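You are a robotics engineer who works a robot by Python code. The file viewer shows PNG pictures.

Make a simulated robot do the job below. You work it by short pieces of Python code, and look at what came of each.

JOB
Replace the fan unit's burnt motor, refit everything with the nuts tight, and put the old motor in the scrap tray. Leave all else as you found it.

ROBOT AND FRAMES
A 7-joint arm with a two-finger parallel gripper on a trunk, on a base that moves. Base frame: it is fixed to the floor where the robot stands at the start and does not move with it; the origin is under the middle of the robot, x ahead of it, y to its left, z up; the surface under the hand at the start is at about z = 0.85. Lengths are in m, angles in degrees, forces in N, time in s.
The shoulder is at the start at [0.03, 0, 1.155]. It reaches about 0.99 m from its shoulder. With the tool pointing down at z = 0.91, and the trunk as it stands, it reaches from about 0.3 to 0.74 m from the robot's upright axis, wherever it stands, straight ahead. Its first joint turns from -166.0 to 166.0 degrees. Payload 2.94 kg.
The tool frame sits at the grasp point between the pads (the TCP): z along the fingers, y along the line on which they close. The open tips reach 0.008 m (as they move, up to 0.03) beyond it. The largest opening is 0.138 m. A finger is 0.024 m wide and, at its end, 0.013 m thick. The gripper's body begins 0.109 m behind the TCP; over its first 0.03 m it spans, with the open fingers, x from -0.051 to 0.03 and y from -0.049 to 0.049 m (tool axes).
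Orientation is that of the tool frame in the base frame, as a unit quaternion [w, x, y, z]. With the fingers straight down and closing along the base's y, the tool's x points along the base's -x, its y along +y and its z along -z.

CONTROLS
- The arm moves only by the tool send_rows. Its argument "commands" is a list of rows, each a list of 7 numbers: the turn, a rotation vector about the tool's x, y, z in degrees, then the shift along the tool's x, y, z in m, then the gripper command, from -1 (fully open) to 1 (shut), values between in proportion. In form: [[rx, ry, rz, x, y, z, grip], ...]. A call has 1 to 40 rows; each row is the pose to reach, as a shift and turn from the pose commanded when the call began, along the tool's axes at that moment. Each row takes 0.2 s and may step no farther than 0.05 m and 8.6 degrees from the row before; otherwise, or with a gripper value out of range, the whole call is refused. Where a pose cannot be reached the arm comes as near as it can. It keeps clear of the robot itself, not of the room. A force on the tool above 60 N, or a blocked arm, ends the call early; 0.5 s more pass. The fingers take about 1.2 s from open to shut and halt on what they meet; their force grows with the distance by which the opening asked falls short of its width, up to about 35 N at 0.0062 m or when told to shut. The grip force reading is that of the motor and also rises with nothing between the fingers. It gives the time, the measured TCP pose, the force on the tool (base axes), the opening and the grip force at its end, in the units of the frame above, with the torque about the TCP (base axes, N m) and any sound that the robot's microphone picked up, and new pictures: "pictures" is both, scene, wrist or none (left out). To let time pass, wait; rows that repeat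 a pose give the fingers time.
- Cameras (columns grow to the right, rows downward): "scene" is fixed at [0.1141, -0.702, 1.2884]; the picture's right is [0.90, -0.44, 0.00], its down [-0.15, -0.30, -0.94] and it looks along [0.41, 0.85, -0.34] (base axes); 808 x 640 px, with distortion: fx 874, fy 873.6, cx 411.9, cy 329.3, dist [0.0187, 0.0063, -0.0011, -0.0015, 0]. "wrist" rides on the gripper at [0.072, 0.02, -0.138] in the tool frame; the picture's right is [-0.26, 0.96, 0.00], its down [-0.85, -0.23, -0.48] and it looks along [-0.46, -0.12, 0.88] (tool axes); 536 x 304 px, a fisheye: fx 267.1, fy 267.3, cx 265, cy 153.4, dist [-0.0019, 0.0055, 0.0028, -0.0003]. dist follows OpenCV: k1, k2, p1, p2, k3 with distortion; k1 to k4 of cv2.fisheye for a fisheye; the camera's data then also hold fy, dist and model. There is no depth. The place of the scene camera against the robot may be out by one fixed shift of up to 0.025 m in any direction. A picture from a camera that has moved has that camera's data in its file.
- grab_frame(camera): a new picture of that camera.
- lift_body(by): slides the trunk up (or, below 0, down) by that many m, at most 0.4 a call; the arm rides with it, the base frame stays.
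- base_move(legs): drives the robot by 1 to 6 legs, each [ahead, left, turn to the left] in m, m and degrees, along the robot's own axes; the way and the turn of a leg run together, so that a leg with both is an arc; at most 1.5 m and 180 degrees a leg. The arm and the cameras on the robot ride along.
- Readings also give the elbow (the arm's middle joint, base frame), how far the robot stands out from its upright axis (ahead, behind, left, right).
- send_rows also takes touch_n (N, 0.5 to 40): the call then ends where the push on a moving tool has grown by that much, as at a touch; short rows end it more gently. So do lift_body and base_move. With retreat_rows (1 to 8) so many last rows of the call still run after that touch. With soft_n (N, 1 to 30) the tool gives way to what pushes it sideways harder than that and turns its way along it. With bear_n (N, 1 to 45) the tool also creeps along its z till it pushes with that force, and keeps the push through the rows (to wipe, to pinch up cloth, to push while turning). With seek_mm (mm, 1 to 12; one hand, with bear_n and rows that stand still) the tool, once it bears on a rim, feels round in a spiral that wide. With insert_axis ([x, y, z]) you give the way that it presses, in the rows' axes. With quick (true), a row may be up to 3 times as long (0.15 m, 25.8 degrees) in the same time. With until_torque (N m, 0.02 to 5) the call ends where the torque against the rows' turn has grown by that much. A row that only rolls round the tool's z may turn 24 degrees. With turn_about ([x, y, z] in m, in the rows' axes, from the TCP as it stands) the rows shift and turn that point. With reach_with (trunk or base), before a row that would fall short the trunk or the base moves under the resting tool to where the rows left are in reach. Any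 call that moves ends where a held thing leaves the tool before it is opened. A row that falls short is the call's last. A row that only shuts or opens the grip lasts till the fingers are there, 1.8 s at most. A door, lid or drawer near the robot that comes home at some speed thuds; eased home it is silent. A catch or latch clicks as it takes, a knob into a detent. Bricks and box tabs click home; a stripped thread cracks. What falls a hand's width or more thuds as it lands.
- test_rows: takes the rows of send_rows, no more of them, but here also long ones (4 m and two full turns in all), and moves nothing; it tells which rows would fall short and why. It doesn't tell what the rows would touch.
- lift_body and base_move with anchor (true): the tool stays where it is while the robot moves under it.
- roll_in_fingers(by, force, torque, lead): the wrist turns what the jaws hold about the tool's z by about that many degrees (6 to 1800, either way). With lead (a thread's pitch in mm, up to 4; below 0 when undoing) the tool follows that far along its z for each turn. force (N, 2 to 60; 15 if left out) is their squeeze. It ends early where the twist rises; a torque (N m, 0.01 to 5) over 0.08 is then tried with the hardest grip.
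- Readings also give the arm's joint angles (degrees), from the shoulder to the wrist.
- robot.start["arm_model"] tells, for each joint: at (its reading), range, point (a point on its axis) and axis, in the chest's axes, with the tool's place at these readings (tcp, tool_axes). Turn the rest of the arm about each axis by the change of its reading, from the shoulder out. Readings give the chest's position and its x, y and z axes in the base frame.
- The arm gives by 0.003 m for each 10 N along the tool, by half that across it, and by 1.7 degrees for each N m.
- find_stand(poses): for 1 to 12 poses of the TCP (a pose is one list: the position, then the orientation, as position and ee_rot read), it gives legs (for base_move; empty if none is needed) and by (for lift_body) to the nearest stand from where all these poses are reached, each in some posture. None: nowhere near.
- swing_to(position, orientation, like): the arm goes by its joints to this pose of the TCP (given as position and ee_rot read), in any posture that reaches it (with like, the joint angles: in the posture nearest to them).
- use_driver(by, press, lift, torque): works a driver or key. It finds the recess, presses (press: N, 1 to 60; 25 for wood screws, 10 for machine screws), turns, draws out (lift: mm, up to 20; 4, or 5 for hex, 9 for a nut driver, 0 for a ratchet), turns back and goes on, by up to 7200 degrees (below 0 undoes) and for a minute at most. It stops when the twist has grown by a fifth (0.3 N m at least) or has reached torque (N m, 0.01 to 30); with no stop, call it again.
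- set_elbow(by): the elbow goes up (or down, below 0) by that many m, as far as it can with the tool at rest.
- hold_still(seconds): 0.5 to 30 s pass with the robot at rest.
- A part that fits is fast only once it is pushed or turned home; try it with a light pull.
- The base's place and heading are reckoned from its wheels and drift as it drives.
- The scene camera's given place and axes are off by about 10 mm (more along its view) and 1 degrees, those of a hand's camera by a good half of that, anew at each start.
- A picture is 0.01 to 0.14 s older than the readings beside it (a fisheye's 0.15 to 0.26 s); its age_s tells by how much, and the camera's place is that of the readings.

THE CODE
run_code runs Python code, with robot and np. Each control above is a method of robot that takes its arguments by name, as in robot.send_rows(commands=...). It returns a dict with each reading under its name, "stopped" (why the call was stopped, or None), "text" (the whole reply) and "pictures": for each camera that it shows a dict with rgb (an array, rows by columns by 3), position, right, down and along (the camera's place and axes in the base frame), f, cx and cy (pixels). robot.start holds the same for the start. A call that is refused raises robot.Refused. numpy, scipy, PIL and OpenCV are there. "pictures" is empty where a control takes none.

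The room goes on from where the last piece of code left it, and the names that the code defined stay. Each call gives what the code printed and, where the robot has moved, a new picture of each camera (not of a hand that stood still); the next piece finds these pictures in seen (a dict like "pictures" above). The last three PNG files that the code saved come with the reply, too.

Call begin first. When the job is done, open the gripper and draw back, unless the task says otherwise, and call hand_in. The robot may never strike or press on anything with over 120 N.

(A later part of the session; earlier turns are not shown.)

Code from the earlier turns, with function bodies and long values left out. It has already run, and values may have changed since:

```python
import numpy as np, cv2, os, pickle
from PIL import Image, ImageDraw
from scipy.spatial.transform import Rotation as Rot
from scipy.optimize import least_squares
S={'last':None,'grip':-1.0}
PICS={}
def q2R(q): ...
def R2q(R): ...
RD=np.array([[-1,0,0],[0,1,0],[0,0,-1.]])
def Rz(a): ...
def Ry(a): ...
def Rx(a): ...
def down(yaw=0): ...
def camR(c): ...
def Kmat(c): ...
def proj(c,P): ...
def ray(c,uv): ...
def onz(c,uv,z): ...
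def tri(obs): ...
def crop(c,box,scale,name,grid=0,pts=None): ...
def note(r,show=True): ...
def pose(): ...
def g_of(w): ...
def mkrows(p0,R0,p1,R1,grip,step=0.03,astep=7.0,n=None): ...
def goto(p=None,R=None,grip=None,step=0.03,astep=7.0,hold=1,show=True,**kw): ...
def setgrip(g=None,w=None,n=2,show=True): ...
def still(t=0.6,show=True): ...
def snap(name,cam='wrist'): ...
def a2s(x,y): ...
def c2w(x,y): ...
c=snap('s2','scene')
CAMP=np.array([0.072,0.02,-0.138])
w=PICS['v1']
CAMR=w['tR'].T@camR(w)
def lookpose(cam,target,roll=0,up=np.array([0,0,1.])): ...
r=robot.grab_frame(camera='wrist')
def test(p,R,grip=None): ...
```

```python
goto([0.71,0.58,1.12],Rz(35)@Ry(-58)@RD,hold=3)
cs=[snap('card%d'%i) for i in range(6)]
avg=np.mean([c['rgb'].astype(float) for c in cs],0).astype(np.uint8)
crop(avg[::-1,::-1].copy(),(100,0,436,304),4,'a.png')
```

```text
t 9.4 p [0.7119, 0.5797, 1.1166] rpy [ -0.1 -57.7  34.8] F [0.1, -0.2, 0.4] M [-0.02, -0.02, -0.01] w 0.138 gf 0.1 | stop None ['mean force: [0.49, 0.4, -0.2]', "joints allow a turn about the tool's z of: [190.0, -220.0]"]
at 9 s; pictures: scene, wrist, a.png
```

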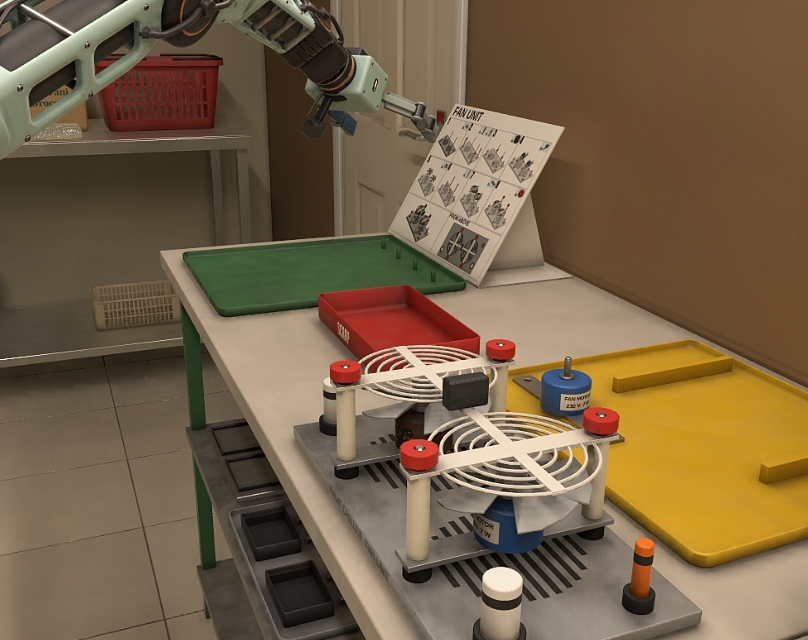

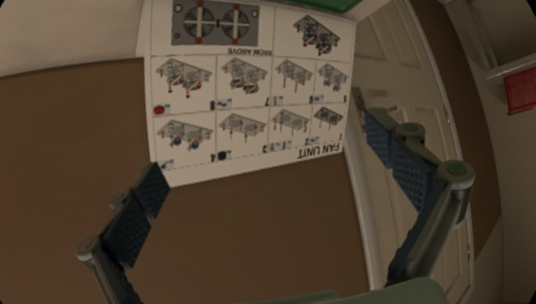

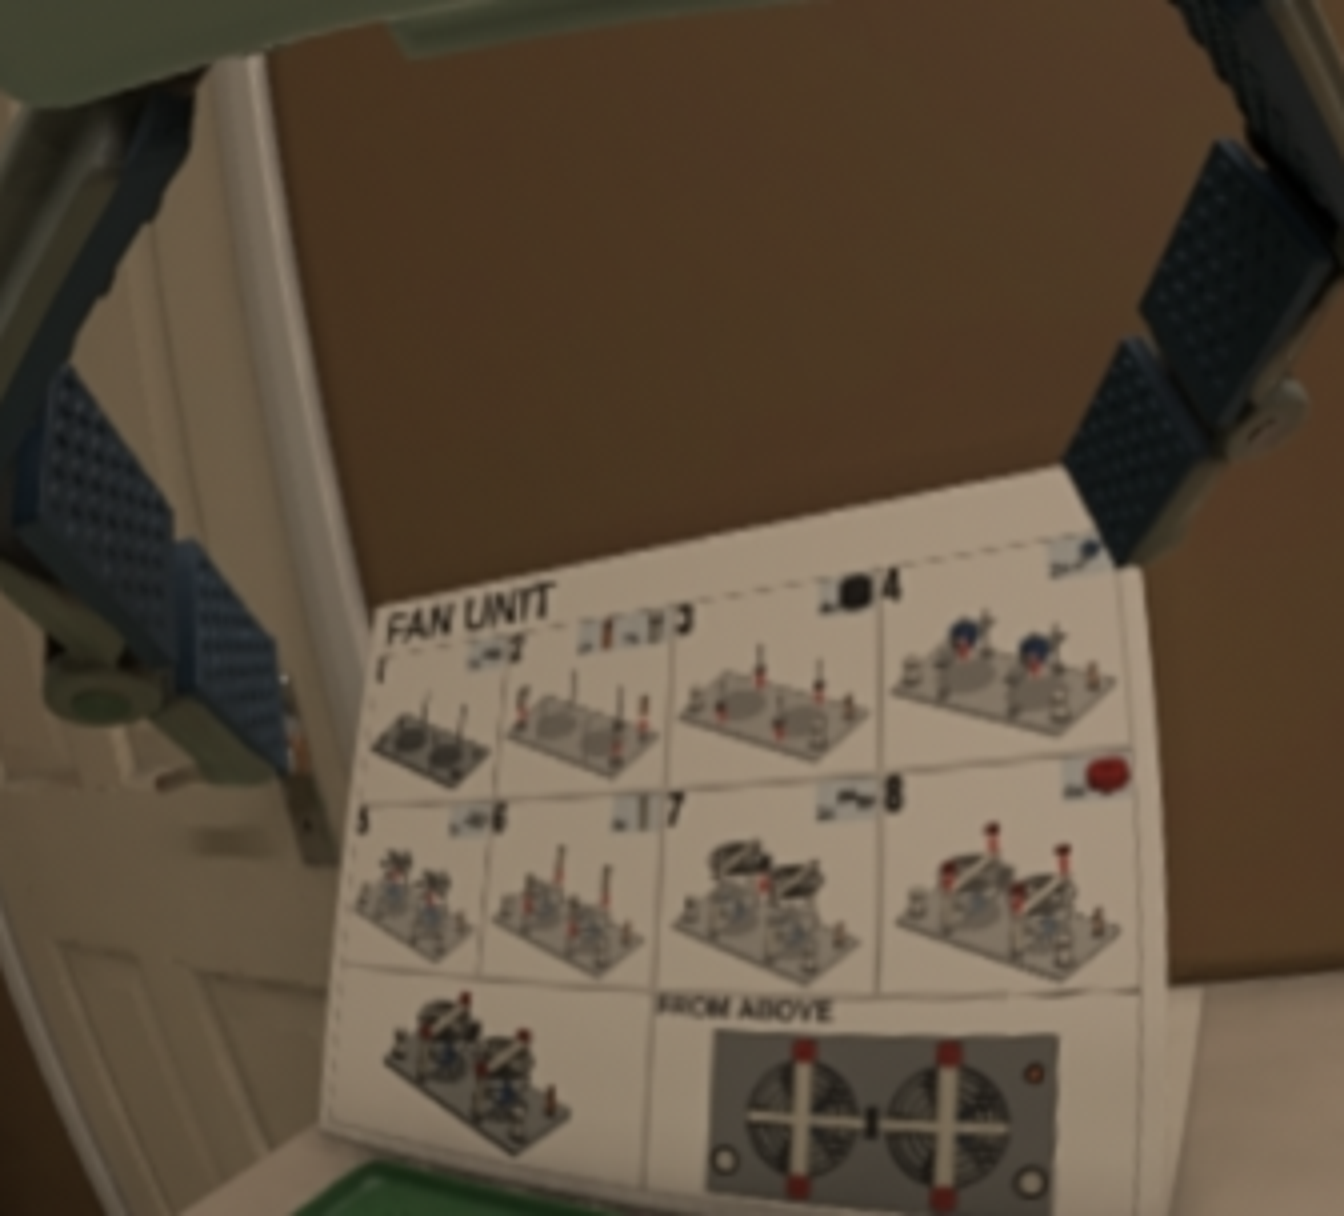

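```python
def settle_snap(name):
    still(0.6,False); return snap(name)
goto([0.5,0.2,1.14],down(0))
poses=[((0.44,-0.08,1.12),0),((0.42,-0.02,1.07),0),((0.42,-0.16,1.07),0),((0.52,-0.08,1.08),0),((0.47,-0.09,1.10),45),((0.47,-0.09,1.10),90),((0.47,-0.14,1.08),90),((0.47,-0.09,1.10),-45),((0.47,-0.06,1.10),-90),((0.48,-0.09,1.10),-135)]
for i,(p,y) in enumerate(poses):
    r=goto(p,down(y)); 
    if r['stopped']: break
    settle_snap('k%d'%i)
def sheet(names,fn,cols=2,sc=1.5):
    W,H=int(536*sc),int(304*sc); rows=(len(names)+cols-1)//cols
    im=Image.new('RGB',(W*cols,H*rows))
    for i,n in enumerate(names):
        im.paste(Image.fromarray(PICS[n]['rgb']).resize((W,H),Image.BICUBIC),((i%cols)*W,(i//cols)*H))
    im.save(fn)
sheet(['k%d'%i for i in range(10)],'a.png',3,1.0)
```

```text
t 13.0 p [0.5037, 0.1995, 1.1408] rpy [ 0.2 -0.2  0.2] F [0.4, 0.7, 0.5] M [-0.01, 0.04, -0.02] w 0.138 gf 0.1 | stop None ["joints allow a turn about the tool's z of: [150.0, -240.0]"]
t 15.6 p [0.4364, -0.0806, 1.1196] rpy [ 0.   0.  -0.2] F [0.1, -0.6, -0.1] M [0.0, 0.0, 0.0] w 0.138 gf 0.0 | stop None ["joints allow a turn about the tool's z of: [180.0, -220.0]"]
t 17.2 p [0.4218, -0.0207, 1.0721] rpy [-0.1  0.1  0.3] F [0.2, 0.1, -0.6] M [0.03, -0.02, -0.01] w 0.138 gf 0.1 | stop None ["joints allow a turn about the tool's z of: [170.0, -230.0]"]
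t 19.4 p [0.4191, -0.1581, 1.068] rpy [-0.1  0.2 -0.1] F [-0.5, -0.5, -0.8] M [-0.03, 0.02, 0.0] w 0.138 gf 0.1 | stop None ["joints allow a turn about the tool's z of: [190.0, -210.0]"]
t 21.5 p [0.5192, -0.0796, 1.0811] rpy [ 0.1  0.  -0.2] F [-1.0, -0.3, 0.3] M [0.01, -0.03, 0.03] w 0.138 gf 0.1 | stop None ["joints allow a turn about the tool's z of: [180.0, -210.0]"]
t 24.0 p [0.4706, -0.0912, 1.0989] rpy [-0.  -0.1 45.4] F [0.3, -0.1, -0.2] M [0.01, 0.0, 0.0] w 0.138 gf 0.1 | stop None ["joints allow a turn about the tool's z of: [230.0, -170.0]"]
t 26.4 p [0.4698, -0.0905, 1.1004] rpy [ 0.   0.3 90.1] F [0.1, 0.0, -0.4] M [0.04, 0.0, 0.01] w 0.138 gf 0.1 | stop None ["joints allow a turn about the tool's z of: [270.0, -120.0]"]
t 27.9 p [0.4699, -0.1393, 1.0805] rpy [-0.1 -0.2 90. ] F [0.0, 0.0, 0.4] M [-0.01, 0.02, 0.0] w 0.138 gf 0.1 | stop None ["joints allow a turn about the tool's z of: [280.0, -120.0]"]
t 32.9 p [0.4693, -0.0904, 1.1007] rpy [ -0.1   0.1 -45.4] F [-0.2, 0.4, 0.0] M [-0.02, 0.0, -0.02] w 0.138 gf 0.0 | stop None ["joints allow a turn about the tool's z of: [140.0, -260.0]"]
t 35.6 p [0.471, -0.0582, 1.0997] rpy [  0.    0.2 -89.7] F [0.6, -1.4, 0.3] M [0.01, 0.01, 0.0] w 0.138 gf 0.0 | stop None ["joints allow a turn about the tool's z of: [90.0, -310.0]"]
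t 38.0 p [0.4794, -0.09, 1.1004] rpy [  -0.3    0.1 -134.8] F [-0.2, 0.7, 0.3] M [0.01, 0.01, 0.02] w 0.138 gf 0.0 | stop None ["joints allow a turn about the tool's z of: [50.0, -350.0]"]
at 39 s; pictures: scene, wrist, a.png
```

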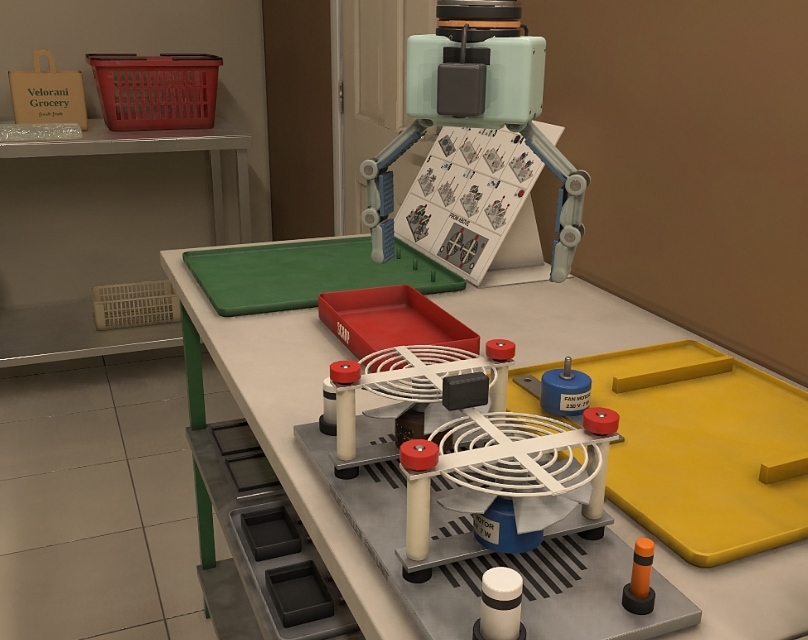

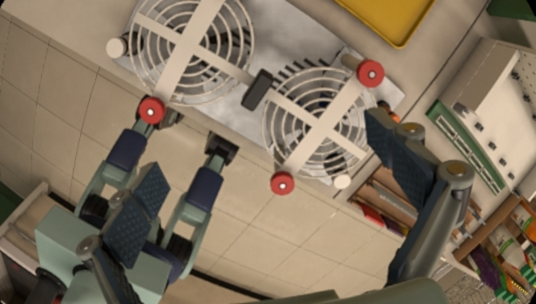

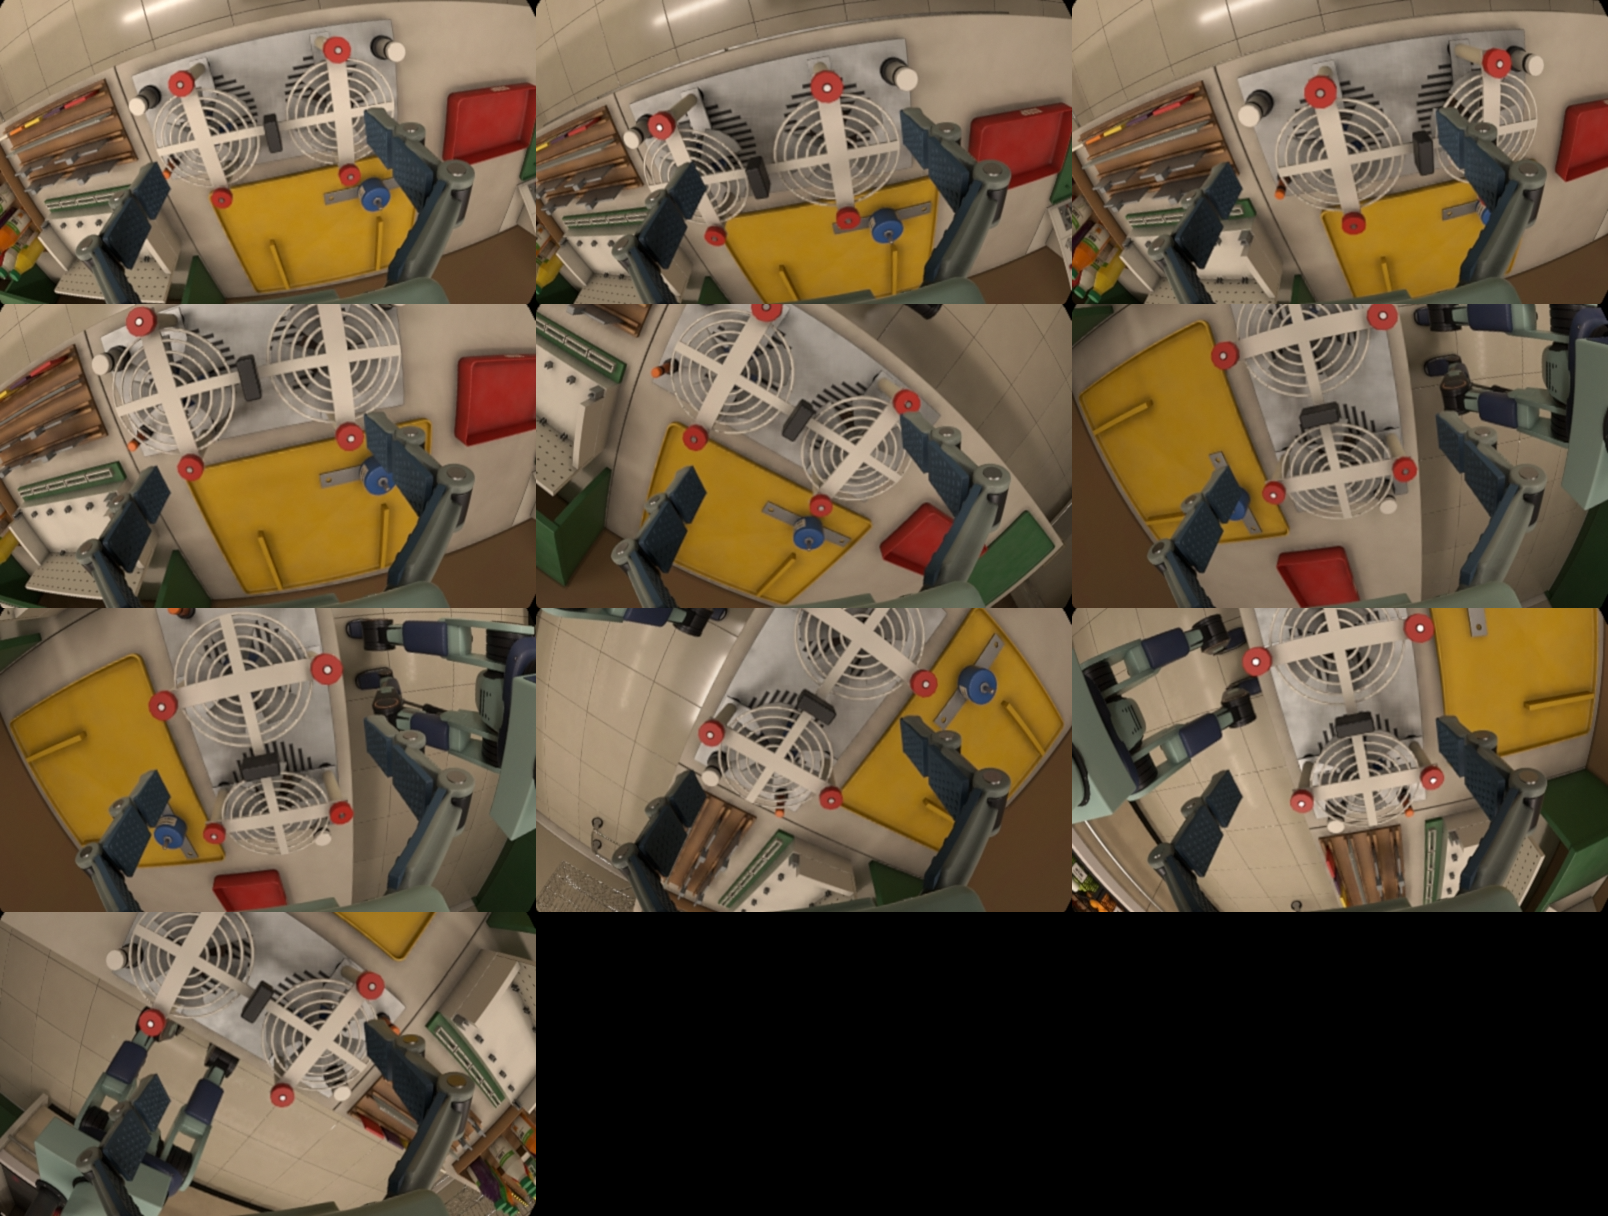

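```python
from scipy import ndimage as ndi
NUT0={'A':[0.389,-0.170,0.983],'B':[0.549,-0.179,0.983],'C':[0.396,-0.003,0.985],'D':[0.555,-0.01,0.985]}
def redness(rgb):
    f=rgb.astype(float); return (f[...,0]-(f[...,1]+f[...,2])/2)/(f[...,0]+20)
def find_stud(c,P,rad=14):
    uv=proj(c,P)[0]; red=redness(c['rgb']); f=c['rgb'].astype(float)
    m=(red>0.45)&(f[...,1]<0.5*f[...,0])
    filled=ndi.binary_fill_holes(m); holes=filled&~m
    lab,n=ndi.label(holes); best=None
    for i in range(1,n+1):
        ys,xs=np.nonzero(lab==i)
        if len(ys)<6 or len(ys)>200: continue
        d=np.hypot(xs.mean()-uv[0],ys.mean()-uv[1])
        if d<rad and (best is None or d<best[0]): best=(d,i)
    if best is None: return None
    reg=ndi.binary_dilation(lab==best[1],iterations=2)
    ring=ndi.binary_dilation(reg,iterations=1)&~reg
    rg=f[...,0]-f[...,1]; bg=np.median(rg[ring]); wt=np.clip((bg-rg)/bg*1.3-0.15,0,1)*reg
    ys,xs=np.mgrid[:wt.shape[0],:wt.shape[1]]
    return np.array([(wt*xs).sum()/wt.sum(),(wt*ys).sum()/wt.sum()])
OBS=[]
for n in ['k%d'%i for i in range(10)]:
    c=PICS[n]
    print(n,c['tR'].T@(c['position']-c['tp']), Rot.from_matrix(CAMR.T@c['tR'].T@camR(c)).as_rotvec(degrees=True))
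    for k,P in NUT0.items():
        uv=find_stud(c,P)
        if uv is not None: OBS.append((n,k,uv))
print(len(OBS))
def corr(c,x):
    c=dict(c); R=camR(c)
    c['position']=c['position']+R@x[:3]; R=R@Rot.from_rotvec(x[3:6]).as_matrix()
    c['right'],c['down'],c['along']=R.T
    if len(x)>6: c['f']=c['f']*(1+x[6]); c['fy']=c['fy']*(1+x[6])
    return c
def res(x):
    P=dict(zip('ABCD',x[6:].reshape(4,3)))
    return np.concatenate([proj(corr(PICS[n],x[:6]),P[k])[0]-uv for n,k,uv in OBS])
x0=np.r_[np.zeros(6),np.array(list(NUT0.values())).ravel()]
sol=least_squares(res,x0,x_scale=0.001)
print(sol.x[:3],np.degrees(sol.x[3:6]),'\n',sol.x[6:].reshape(4,3),np.sqrt(np.mean(sol.fun**2)))
cov=np.linalg.inv(sol.jac.T@sol.jac)*np.mean(sol.fun**2); print(np.sqrt(np.diag(cov))*1000)
for (n,k,uv),e in zip(OBS,sol.fun.reshape(-1,2)): print(n,k,np.round(uv,1),np.round(e,2))
```

```text
k0 [ 0.0728  0.0202 -0.1371] [ 0.0167 -0.1174 -0.0206]
k1 [ 0.0724  0.0212 -0.1376] [-0.0884 -0.1936  0.0883]
k2 [ 0.0737  0.0211 -0.1378] [ 0.1603 -0.0581  0.0292]
k3 [ 0.0724  0.0193 -0.1374] [ 0.1152 -0.1302 -0.1283]
k4 [ 0.0717  0.0207 -0.1371] [ 0.1867 -0.1251 -0.0314]
k5 [ 0.0714  0.0196 -0.1378] [ 0.1817 -0.0665  0.0928]
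k6 [ 0.0722  0.02   -0.1396] [ 0.2903 -0.0689 -0.0335]
k7 [ 0.0725  0.0209 -0.1361] [ 0.0325 -0.0327 -0.0106]
k8 [ 0.0736  0.0192 -0.1365] [ 0.0724 -0.1876 -0.0749]
k9 [ 0.0726  0.0182 -0.1362] [ 0.1233 -0.1829 -0.1424]
18
[ 0.0055 -0.0202  0.027 ] [-0.1644 -0.2844  0.433 ] 
 [[ 0.3994 -0.1628  0.9422]
 [ 0.5622 -0.1729  0.9421]
 [30.7787 -4.584   1.1   ]
 [ 0.5736  0.002   0.9416]] 0.3622728622742922
Traceback (most recent call last):
  File "code9", line 42, in <module>
    cov=np.linalg.inv(sol.jac.T@sol.jac)*np.mean(sol.fun**2); print(np.sqrt(np.diag(cov))*1000)
        ~~~~~~~~~~~~~^^^^^^^^^^^^^^^^^^^
numpy.linalg.LinAlgError: Singular matrix
at 39 s; pictures: none, as the robot has not moved
```

```python
for i,(p,y) in enumerate(poses):
    c=PICS['k%d'%i]; Rt=camR(c)@CAMR.T
    print(i,p,c['tp'],c['position']-Rt@CAMP, np.round(Rot.from_matrix(Rt@down(y).T).as_rotvec(degrees=True),2))
c=PICS['k0']
print([ (k,proj(c,P)[0]) for k,P in NUT0.items()])
crop(c,(140,20,400,220),5,'a.png',grid=20,pts=proj(c,list(NUT0.values())))
print(c['rgb'][50,328:348])
print(open('now.json').read()[:1500]) if False else None
```

```text
0 (0.44, -0.08, 1.12) [ 0.4366 -0.0806  1.1197] [ 0.4357 -0.0807  1.1188] [-0.1   0.05 -0.27]
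1 (0.42, -0.02, 1.07) [ 0.422  -0.0209  1.0723] [ 0.4216 -0.0202  1.072 ] [-0.15  0.06  0.17]
2 (0.42, -0.16, 1.07) [ 0.4191 -0.1581  1.068 ] [ 0.417  -0.157   1.0676] [-0.22  0.39 -0.17]
3 (0.52, -0.08, 1.08) [ 0.5191 -0.0796  1.081 ] [ 0.5183 -0.0806  1.0802] [ 0.09  0.04 -0.18]
4 (0.47, -0.09, 1.1) [ 0.4706 -0.0911  1.099 ] [ 0.4701 -0.0909  1.0978] [-0.05  0.04  0.25]
5 (0.47, -0.09, 1.1) [ 0.4699 -0.0903  1.1004] [ 0.4704 -0.0902  1.1   ] [-0.5   0.03 -0.11]
6 (0.47, -0.14, 1.08) [ 0.4701 -0.1394  1.0807] [ 0.4701 -0.1403  1.0819] [-0.14 -0.16 -0.  ]
7 (0.47, -0.09, 1.1) [ 0.4694 -0.0904  1.1006] [ 0.4696 -0.0894  1.0986] [-0.16  0.24 -0.29]
8 (0.47, -0.06, 1.1) [ 0.4709 -0.0582  1.0997] [ 0.4697 -0.0563  1.0981] [0.28 0.17 0.14]
9 (0.48, -0.09, 1.1) [ 0.4794 -0.0903  1.1004] [ 0.4786 -0.088   1.0985] [ 0.41 -0.05  0.32]
[('A', array([172.4007,  74.9176])), ('B', array([214.8093, 194.6032])), ('C', array([328.3806,  37.8555])), ('D', array([345.0617, 169.7731]))]
[[189  64  53]
 [190  64  54]
 [190  65  55]
 [189  65  55]
 [185  65  56]
 [164  63  53]
 [139  68  58]
 [153 111 100]
 [183 158 147]
 [195 178 165]
 [200 183 171]
 [198 177 165]
 [186 149 139]
 [141  75  66]
 [154  56  47]
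 [182  64  55]
 [188  63  53]
 [190  64  54]
 [190  64  54]
 [190  64  53]]
at 39 s; pictures: a.png
```

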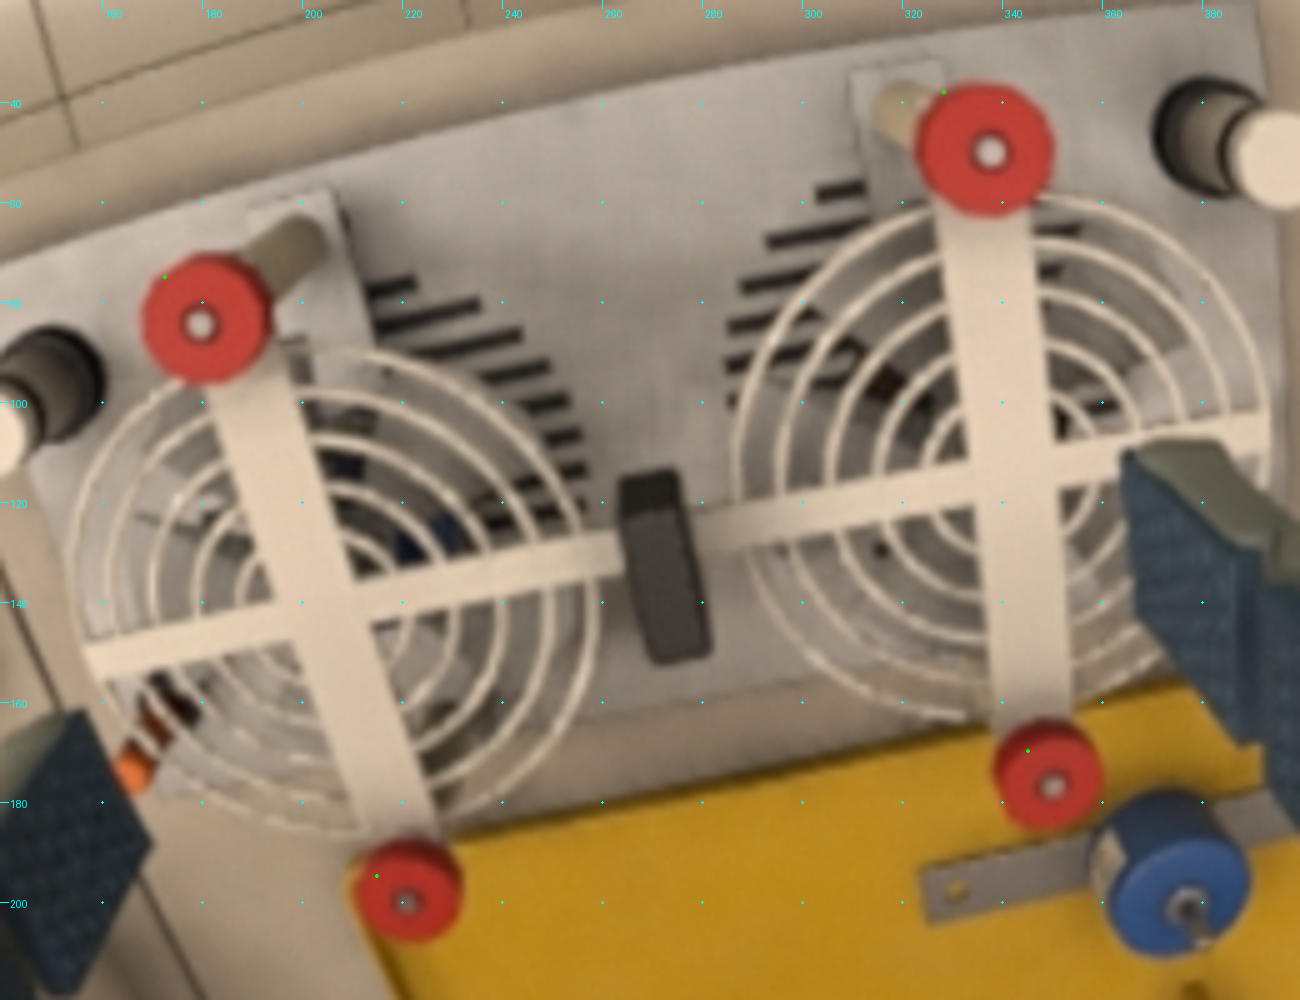

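```python
def goto_c(p=None,R=None,**kw):
    return goto(p,R,**kw)
poses2=[((0.47,-0.09,1.10),Rz(-90)@RD),((0.46,-0.09,1.10),RD),((0.44,-0.09,1.10),Ry(25)@RD),((0.48,-0.09,1.10),Ry(-20)@RD),((0.46,-0.06,1.10),Rx(25)@RD),((0.46,-0.11,1.10),Rx(-25)@RD),((0.46,-0.09,1.16),RD)]
for i,(p,R) in enumerate(poses2):
    r=goto(p,R,hold=2)
    if r['stopped']: break
    settle_snap('k%d'%(i+10))
NUT0={'A':[0.399,-0.163,0.975],'B':[0.562,-0.173,0.975],'C':[0.409,0.01,0.975],'D':[0.573,0.002,0.975]}
names=['k%d'%i for i in range(17)]
OBS=[]
for n in names:
    for k,P in NUT0.items():
        uv=find_stud(PICS[n],P,18)
        if uv is not None: OBS.append((n,k,uv))
print(len(OBS))
def from_tcp(c):
    c=dict(c); c['position']=c['tp']+c['tR']@CAMP; c['right'],c['down'],c['along']=(c['tR']@CAMR).T; return c
for mode in [lambda c:c, from_tcp]:
    CC={n:mode(PICS[n]) for n in names}
    def res(x):
        P=dict(zip('ABCD',x[6:].reshape(4,3)))
        return np.concatenate([proj(corr(CC[n],x[:6]),P[k])[0]-uv for n,k,uv in OBS])
    x0=np.r_[np.zeros(6),np.array(list(NUT0.values())).ravel()]
    sol=least_squares(res,x0,x_scale=0.001)
    print(sol.x[:3],np.degrees(sol.x[3:6]),'\n',sol.x[6:].reshape(4,3),np.sqrt(np.mean(sol.fun**2)))
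    cov=np.linalg.inv(sol.jac.T@sol.jac)*np.mean(sol.fun**2); print(np.sqrt(np.diag(cov))*1000)
    if mode is not from_tcp:
        for (n,k,uv),e in zip(OBS,sol.fun.reshape(-1,2)): print(n,k,np.round(e,2),end='; ')
```

```text
t 40.4 p [0.4699, -0.0901, 1.0988] rpy [  0.2  -0.3 -90.1] F [-0.2, -0.2, -0.2] M [0.03, -0.03, -0.02] w 0.138 gf 0.1 | stop None ['mean force: [-0.02, -0.08, -0.03]', "joints allow a turn about the tool's z of: [90.0, -300.0]"]
t 44.2 p [0.4609, -0.091, 1.0996] rpy [-0.  -0.1  0.1] F [-0.3, 0.5, -0.3] M [0.0, -0.01, 0.02] w 0.138 gf 0.0 | stop None ['mean force: [0.33, -0.09, 0.43]', "joints allow a turn about the tool's z of: [180.0, -220.0]"]
t 46.2 p [0.4405, -0.09, 1.0996] rpy [ 0.1 25.   0.2] F [1.2, -0.1, -0.5] M [0.0, 0.03, 0.01] w 0.138 gf 0.1 | stop None ['mean force: [-0.11, -0.16, 0.38]', "joints allow a turn about the tool's z of: [180.0, -200.0]"]
t 48.7 p [0.4784, -0.0892, 1.1017] rpy [  0.  -19.9  -0.1] F [-0.1, -0.2, 0.1] M [-0.03, 0.0, 0.01] w 0.138 gf 0.1 | stop None ['mean force: [0.44, -0.04, 0.39]', "joints allow a turn about the tool's z of: [190.0, -210.0]"]
t 50.8 p [0.4607, -0.0605, 1.0993] rpy [25.1  0.3 -0.2] F [-0.2, -0.5, -0.7] M [-0.03, -0.04, 0.01] w 0.138 gf 0.0 | stop None ['mean force: [-0.21, -0.19, -0.16]', "joints allow a turn about the tool's z of: [200.0, -220.0]"]
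t 53.5 p [0.4612, -0.1092, 1.1008] rpy [-25.    0.    0.1] F [-1.1, 0.3, 0.1] M [0.0, -0.01, 0.01] w 0.138 gf 0.0 | stop None ['mean force: [0.24, -0.49, -0.07]', "joints allow a turn about the tool's z of: [150.0, -220.0]"]
t 55.6 p [0.4593, -0.0911, 1.1585] rpy [ 0.1 -0.1 -0.1] F [0.3, -0.1, 0.5] M [0.01, 0.0, 0.01] w 0.138 gf 0.1 | stop None ['mean force: [0.1, -0.21, 0.5]', "joints allow a turn about the tool's z of: [180.0, -210.0]"]
60
[ 0.0053 -0.0037 -0.0044] [-0.3311 -0.3056  0.4924] 
 [[ 0.3995 -0.1633  0.9777]
 [ 0.5626 -0.1735  0.9779]
 [ 0.4102  0.0117  0.9787]
 [ 0.5735  0.0017  0.9781]] 0.4709525691281278
[0.6363 0.5322 0.4036 1.6971 2.101  1.3268 0.2224 0.2464 0.5908 0.328  0.2884 0.6439 0.2378 0.2707 0.6194 0.4243 0.309  0.7433]
k0 A [0.08 0.07]; k0 B [0.35 0.31]; k0 C [0.4  0.08]; k0 D [0.43 0.34]; k1 A [ 0.09 -0.67]; k1 B [ 0.24 -0.55]; k1 C [-0.12 -0.78]; k1 D [ 0.35 -0.53]; k2 A [-0.16 -0.09]; k2 B [0.04 0.2 ]; k2 C [ 0.35 -0.05]; k3 A [ 0.1  -0.91]; k3 B [ 0.15 -0.38]; k3 D [ 0.74 -0.3 ]; k4 B [-0.51  0.24]; k4 C [0.   0.21]; k4 D [-0.37  0.19]; k5 A [0.22 0.12]; k5 B [0.23 0.15]; k5 C [0.43 0.29]; k5 D [0.52 0.3 ]; k6 A [-0.39  1.35]; k6 B [0.77 0.89]; k6 C [-0.02  0.6 ]; k6 D [0.5  0.17]; k7 A [-0.84  0.26]; k7 B [-0.46  0.32]; k7 D [-0.23  0.15]; k8 A [ 0.68 -0.36]; k8 B [ 0.48 -0.12]; k8 C [0.14 0.16]; k8 D [ 0.33 -0.22]; k9 A [ 0.96 -0.55]; k9 B [ 1.28 -0.43]; k9 C [ 0.67 -0.42]; k10 A [ 0.01 -0.8 ]; k10 B [-0.34 -0.59]; k10 C [-0.31 -0.36]; k11 A [-0.99  0.35]; k11 B [-0.76  0.2 ]; k11 C [-1.25  0.2 ]; k11 D [-0.94  0.31]; k12 A [ 0.52 -0.37]; k12 B [ 0.27 -0.81]; k12 C [ 0.65 -0.35]; k12 D [ 0.23 -0.1 ]; k13 A [-0.28  0.21]; k13 B [-0.31 -0.16]; k13 D [-0.74 -0.05]; k14 A [-0.22 -0.1 ]; k14 B [-0.25 -0.28]; k14 C [-0.4  -0.05]; k14 D [-0.29 -0.02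]; k15 A [-0.08  0.22]; k15 B [-0.02  0.03]; k15 C [-0.01  0.4 ]; k16 A [-0.71  0.48]; k16 B [-0.53  0.7 ]; k16 C [-0.37  0.32]; k16 D [-0.33  0.61]; [ 0.0033 -0.0044 -0.0042] [-0.1298  0.0092 -0.1463] 
 [[ 0.4006 -0.1652  0.9772]
 [ 0.5641 -0.1735  0.9769]
 [ 0.4093  0.0103  0.9771]
 [ 0.5734  0.0025  0.9762]] 0.43433196795318424
[0.5884 0.4937 0.3734 1.5699 1.9367 1.223  0.2057 0.2279 0.5484 0.3051 0.2653 0.5973 0.2204 0.2513 0.576  0.394  0.2898 0.6927]
at 56 s; pictures: scene, wrist
```

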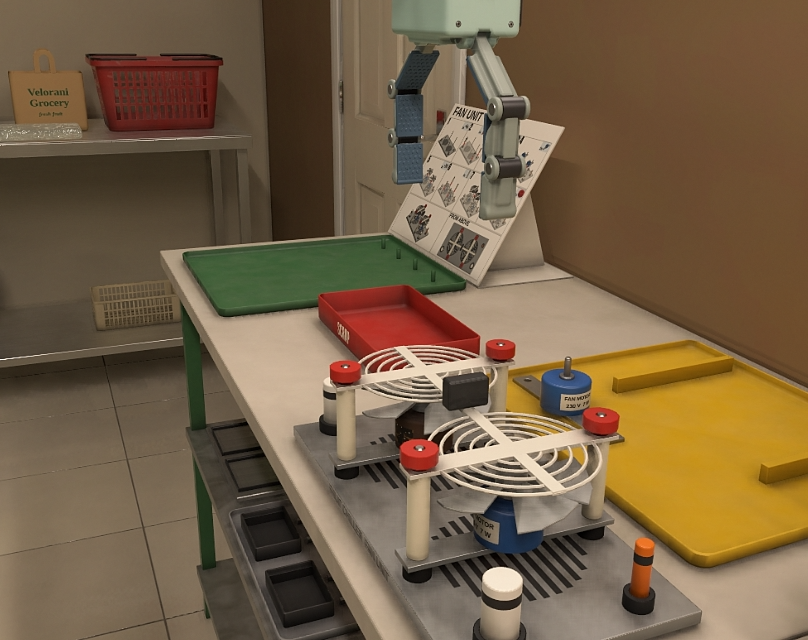

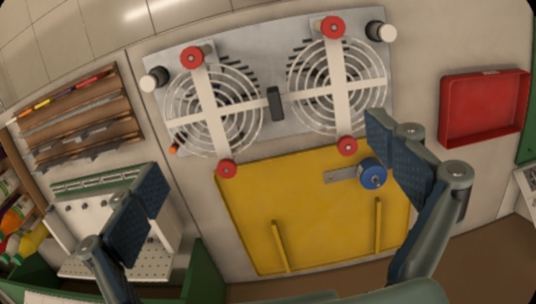

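```python
# average hand-eye of the given data
rel=[(PICS[n]['tR'].T@(PICS[n]['position']-PICS[n]['tp']),PICS[n]['tR'].T@camR(PICS[n])) for n in names]
CAMP=np.mean([a for a,b in rel],0); CAMR=Rot.from_matrix([b for a,b in rel]).mean().as_matrix(); print(CAMP,np.std([a for a,b in rel],0))
def blend(c,wp=0.5,wr=0.5):
    t=from_tcp(c); c=dict(c)
    R0=camR(c); R=R0@Rot.from_rotvec(wr*Rot.from_matrix(R0.T@camR(t)).as_rotvec()).as_matrix()
    c['position']=(1-wp)*c['position']+wp*t['position']; c['right'],c['down'],c['along']=R.T; return c
for wp,wr in [(0,0),(1,1),(.5,.5),(0,1),(1,0),(.5,0),(.5,1),(0,.5),(1,.5)]:
    CC={n:blend(PICS[n],wp,wr) for n in names}
    sol=least_squares(res,x0,x_scale=0.001)
    print(wp,wr,sol.x[:3],np.degrees(sol.x[3:6]),np.sqrt(np.mean(sol.fun**2)),sol.x[6:9])
c=snap('s3','scene')
crop(c,(310,325,630,485),5,'a.png',grid=20)
crop(c,(380,440,720,640),4.5,'b.png',grid=20)
```

```text
[ 0.0728  0.0203 -0.1376] [0.0008 0.0009 0.0009]
0 0 [ 0.0053 -0.0037 -0.0044] [-0.3311 -0.3056  0.4924] 0.470952569128139 [ 0.3995 -0.1633  0.9777]
1 1 [ 0.0032 -0.0034 -0.0041] [-0.2589  0.1042 -0.1335] 0.43433196795319623 [ 0.4006 -0.1652  0.9772]
0.5 0.5 [ 0.0042 -0.0035 -0.0042] [-0.2953 -0.1     0.1792] 0.3248819766983867 [ 0.4    -0.1642  0.9775]
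0 1 [ 0.0054 -0.0038 -0.0043] [-0.2459 -0.2815  0.3478] 0.3930722478842132 [ 0.3994 -0.1636  0.9765]
1 0 [ 0.0031 -0.0032 -0.0042] [-0.3392  0.0858  0.0093] 0.46104954441065016 [ 0.4007 -0.1648  0.9785]
0.5 0 [ 0.0042 -0.0035 -0.0043] [-0.3366 -0.1103  0.2511] 0.39621457426655493 [ 0.4001 -0.1641  0.9781]
0.5 1 [ 0.0043 -0.0036 -0.0042] [-0.2538 -0.0891  0.1073] 0.3345161937410597 [ 0.4    -0.1644  0.9769]
0 0.5 [ 0.0053 -0.0038 -0.0043] [-0.2887 -0.2939  0.4201] 0.3991099304373576 [ 0.3994 -0.1634  0.9771]
1 0.5 [ 0.0031 -0.0033 -0.0041] [-0.2992  0.0947 -0.0621] 0.41434800762929686 [ 0.4007 -0.165   0.9778]
at 56 s; pictures: a.png, b.png
```

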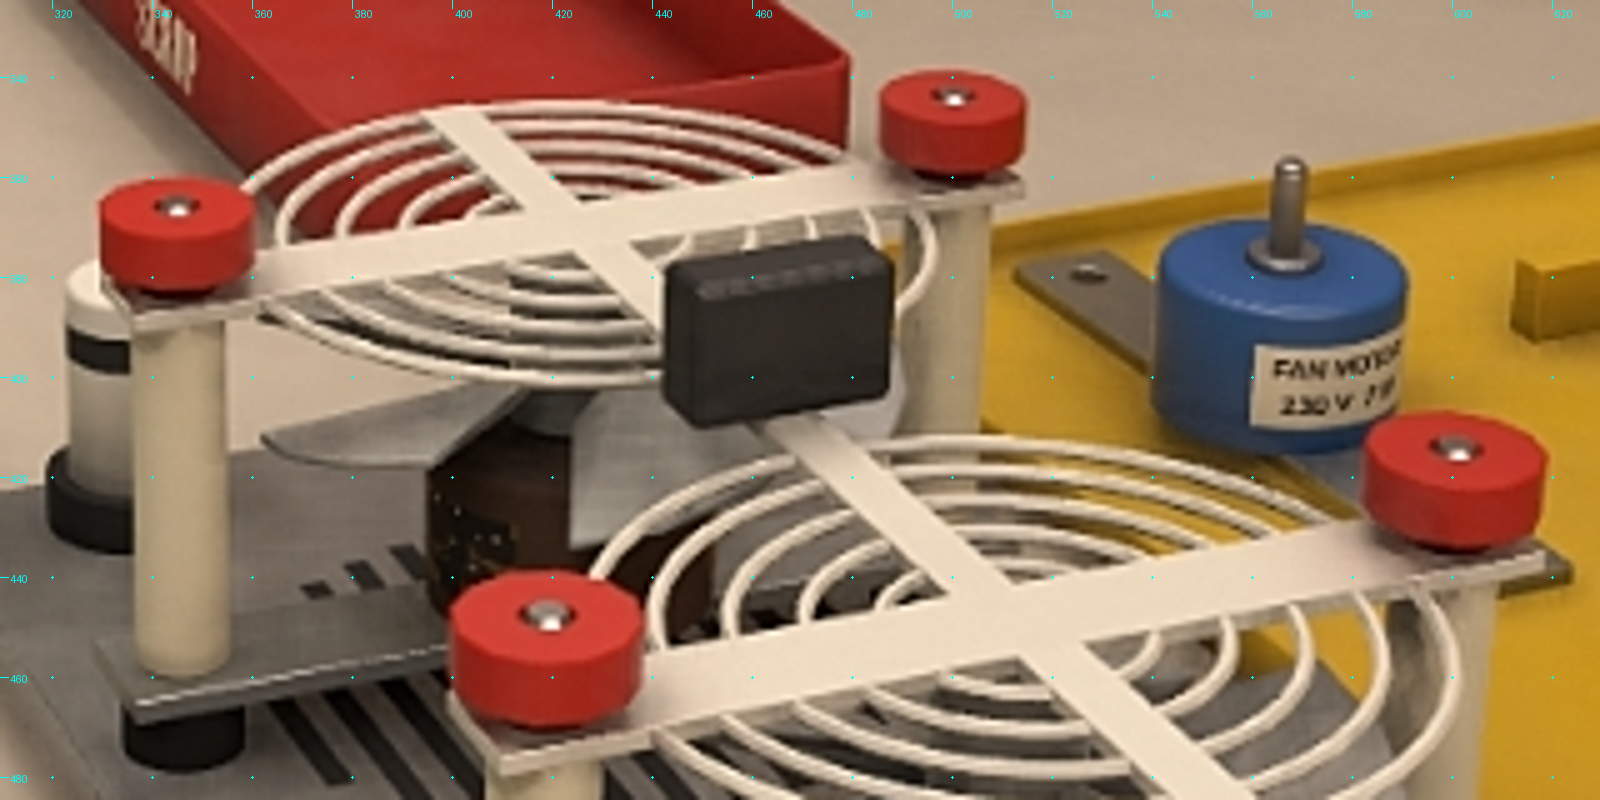

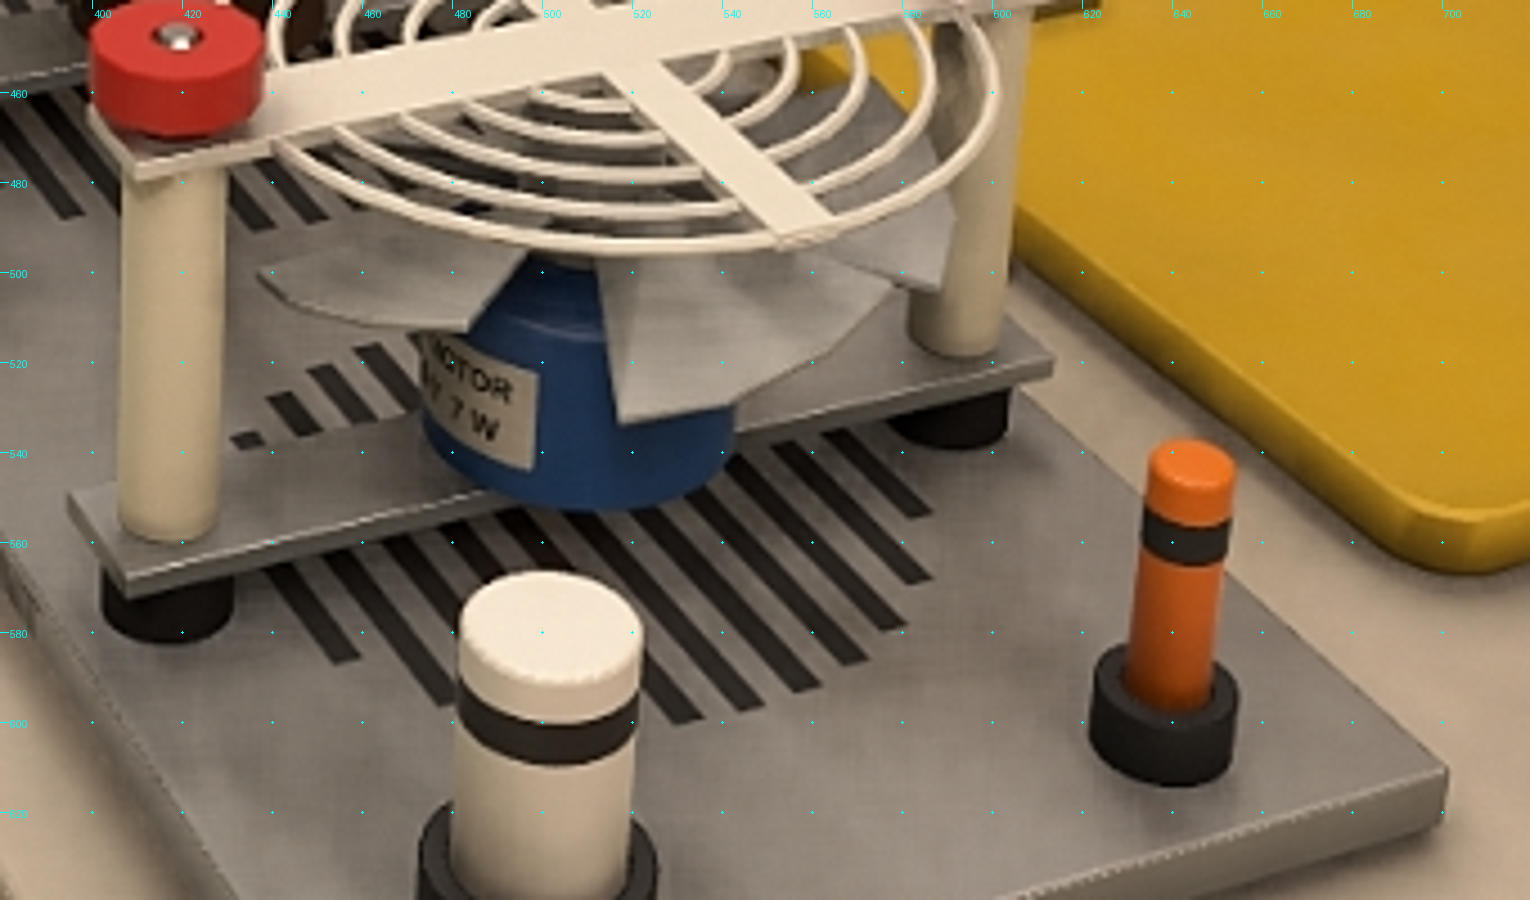

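```python
CC={n:blend(PICS[n]) for n in names}
sol=least_squares(res,x0,x_scale=0.001); XH=sol.x[:6].copy(); STUD=dict(zip('ABCD',sol.x[6:].reshape(4,3))); print(STUD)
for a,b in ['AB','CD','AC','BD']:
    d=STUD[b]-STUD[a]; print(a,b,np.linalg.norm(d),np.degrees(np.arctan2(d[1],d[0])))
def cal(c):
    if isinstance(c,str): c=PICS[c]
    if c['model']=='fisheye': return corr(blend(c),XH)
    return corr(c,XS)
def ortho(c,cx,cy,z,half,px=800,name=None,grid=0.01,pts=None):
    # picture up = +x, left = +y
    s=2*half/px; j,i=np.meshgrid(np.arange(px),np.arange(px))
    P=np.c_[(cx+half-(i.ravel()+.5)*s),(cy+half-(j.ravel()+.5)*s),np.full(px*px,z)]
    uv=proj(c,P).astype(np.float32).reshape(px,px,2)
    out=cv2.remap(c['rgb'],uv[...,0],uv[...,1],cv2.INTER_CUBIC)
    im=Image.fromarray(out); d=ImageDraw.Draw(im)
    if grid:
        for x in np.arange(np.ceil((cx-half)/grid),(cx+half)/grid)*grid:
            Y=(cx+half-x)/s; d.text((0,Y-5),'%.3f'%x,fill=(0,255,255))
            for y in np.arange(np.ceil((cy-half)/grid),(cy+half)/grid)*grid:
                X=(cy+half-y)/s; d.ellipse([X-1,Y-1,X+1,Y+1],fill=(0,255,255))
        for y in np.arange(np.ceil((cy-half)/grid),(cy+half)/grid)*grid:
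            d.text(((cy+half-y)/s-14,0),'%.3f'%y,fill=(0,255,255))
    if pts is not None:
        for p in pts:
            X=(cy+half-p[1])/s; Y=(cx+half-p[0])/s; d.line([X-5,Y,X+5,Y],fill=(0,255,0)); d.line([X,Y-5,X,Y+5],fill=(0,255,0))
    if name: im.save(name)
    return im
def hcat(ims,name=None):
    W=sum(i.width for i in ims); H=max(i.height for i in ims); o=Image.new('RGB',(W,H)); x=0
    for i in ims: o.paste(i,(x,0)); x+=i.width
    if name: o.save(name)
    return o
def vcat(ims,name=None):
    W=max(i.width for i in ims); H=sum(i.height for i in ims); o=Image.new('RGB',(W,H)); y=0
    for i in ims: o.paste(i,(0,y)); y+=i.height
    if name: o.save(name)
    return o
goto([0.62,0.06,1.06],down(0),hold=2); settle_snap('m1')
goto([0.68,0.06,1.03],down(0),hold=2); settle_snap('m2')
goto([0.66,0.13,1.03],down(0),hold=2); settle_snap('m3')
hcat([ortho(cal(n),0.68,0.06,0.857,0.11,530,grid=0.02) for n in ['m1','m2','m3']],'a.png')
sheet(['m1','m2','m3','k16'],'b.png')
```

```text
{'A': array([ 0.4   , -0.1642,  0.9775]), 'B': array([ 0.5633, -0.1735,  0.9774]), 'C': array([0.4098, 0.011 , 0.9779]), 'D': array([0.5734, 0.0021, 0.9772])}
A B 0.1635565580680528 -3.243768718560243
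C D 0.16392195428355627 -3.1062559382845873
A C 0.17545378534848574 86.82603333858566
B D 0.1758467615352285 86.70752268369922
t 58.8 p [0.6204, 0.0593, 1.0604] rpy [ 0.  -0.1 -0.1] F [-0.8, -0.7, 0.6] M [-0.01, -0.02, -0.01] w 0.138 gf 0.0 | stop None ['mean force: [0.52, -0.02, -0.07]', "joints allow a turn about the tool's z of: [170.0, -210.0]"]
t 60.4 p [0.6795, 0.0607, 1.0324] rpy [ 0.   0.  -0.1] F [-0.5, 1.0, -0.6] M [-0.01, -0.03, -0.03] w 0.138 gf 0.1 | stop None ['mean force: [0.58, 0.08, -0.05]', "joints allow a turn about the tool's z of: [170.0, -200.0]"]
t 62.2 p [0.6606, 0.13, 1.0287] rpy [-0.1 -0.1 -0.1] F [1.3, -0.5, -0.1] M [0.04, 0.0, 0.0] w 0.138 gf 0.1 | stop None ['mean force: [-0.26, 0.45, -0.28]', "joints allow a turn about the tool's z of: [160.0, -210.0]"]
at 63 s; pictures: scene, wrist, a.png, b.png
```

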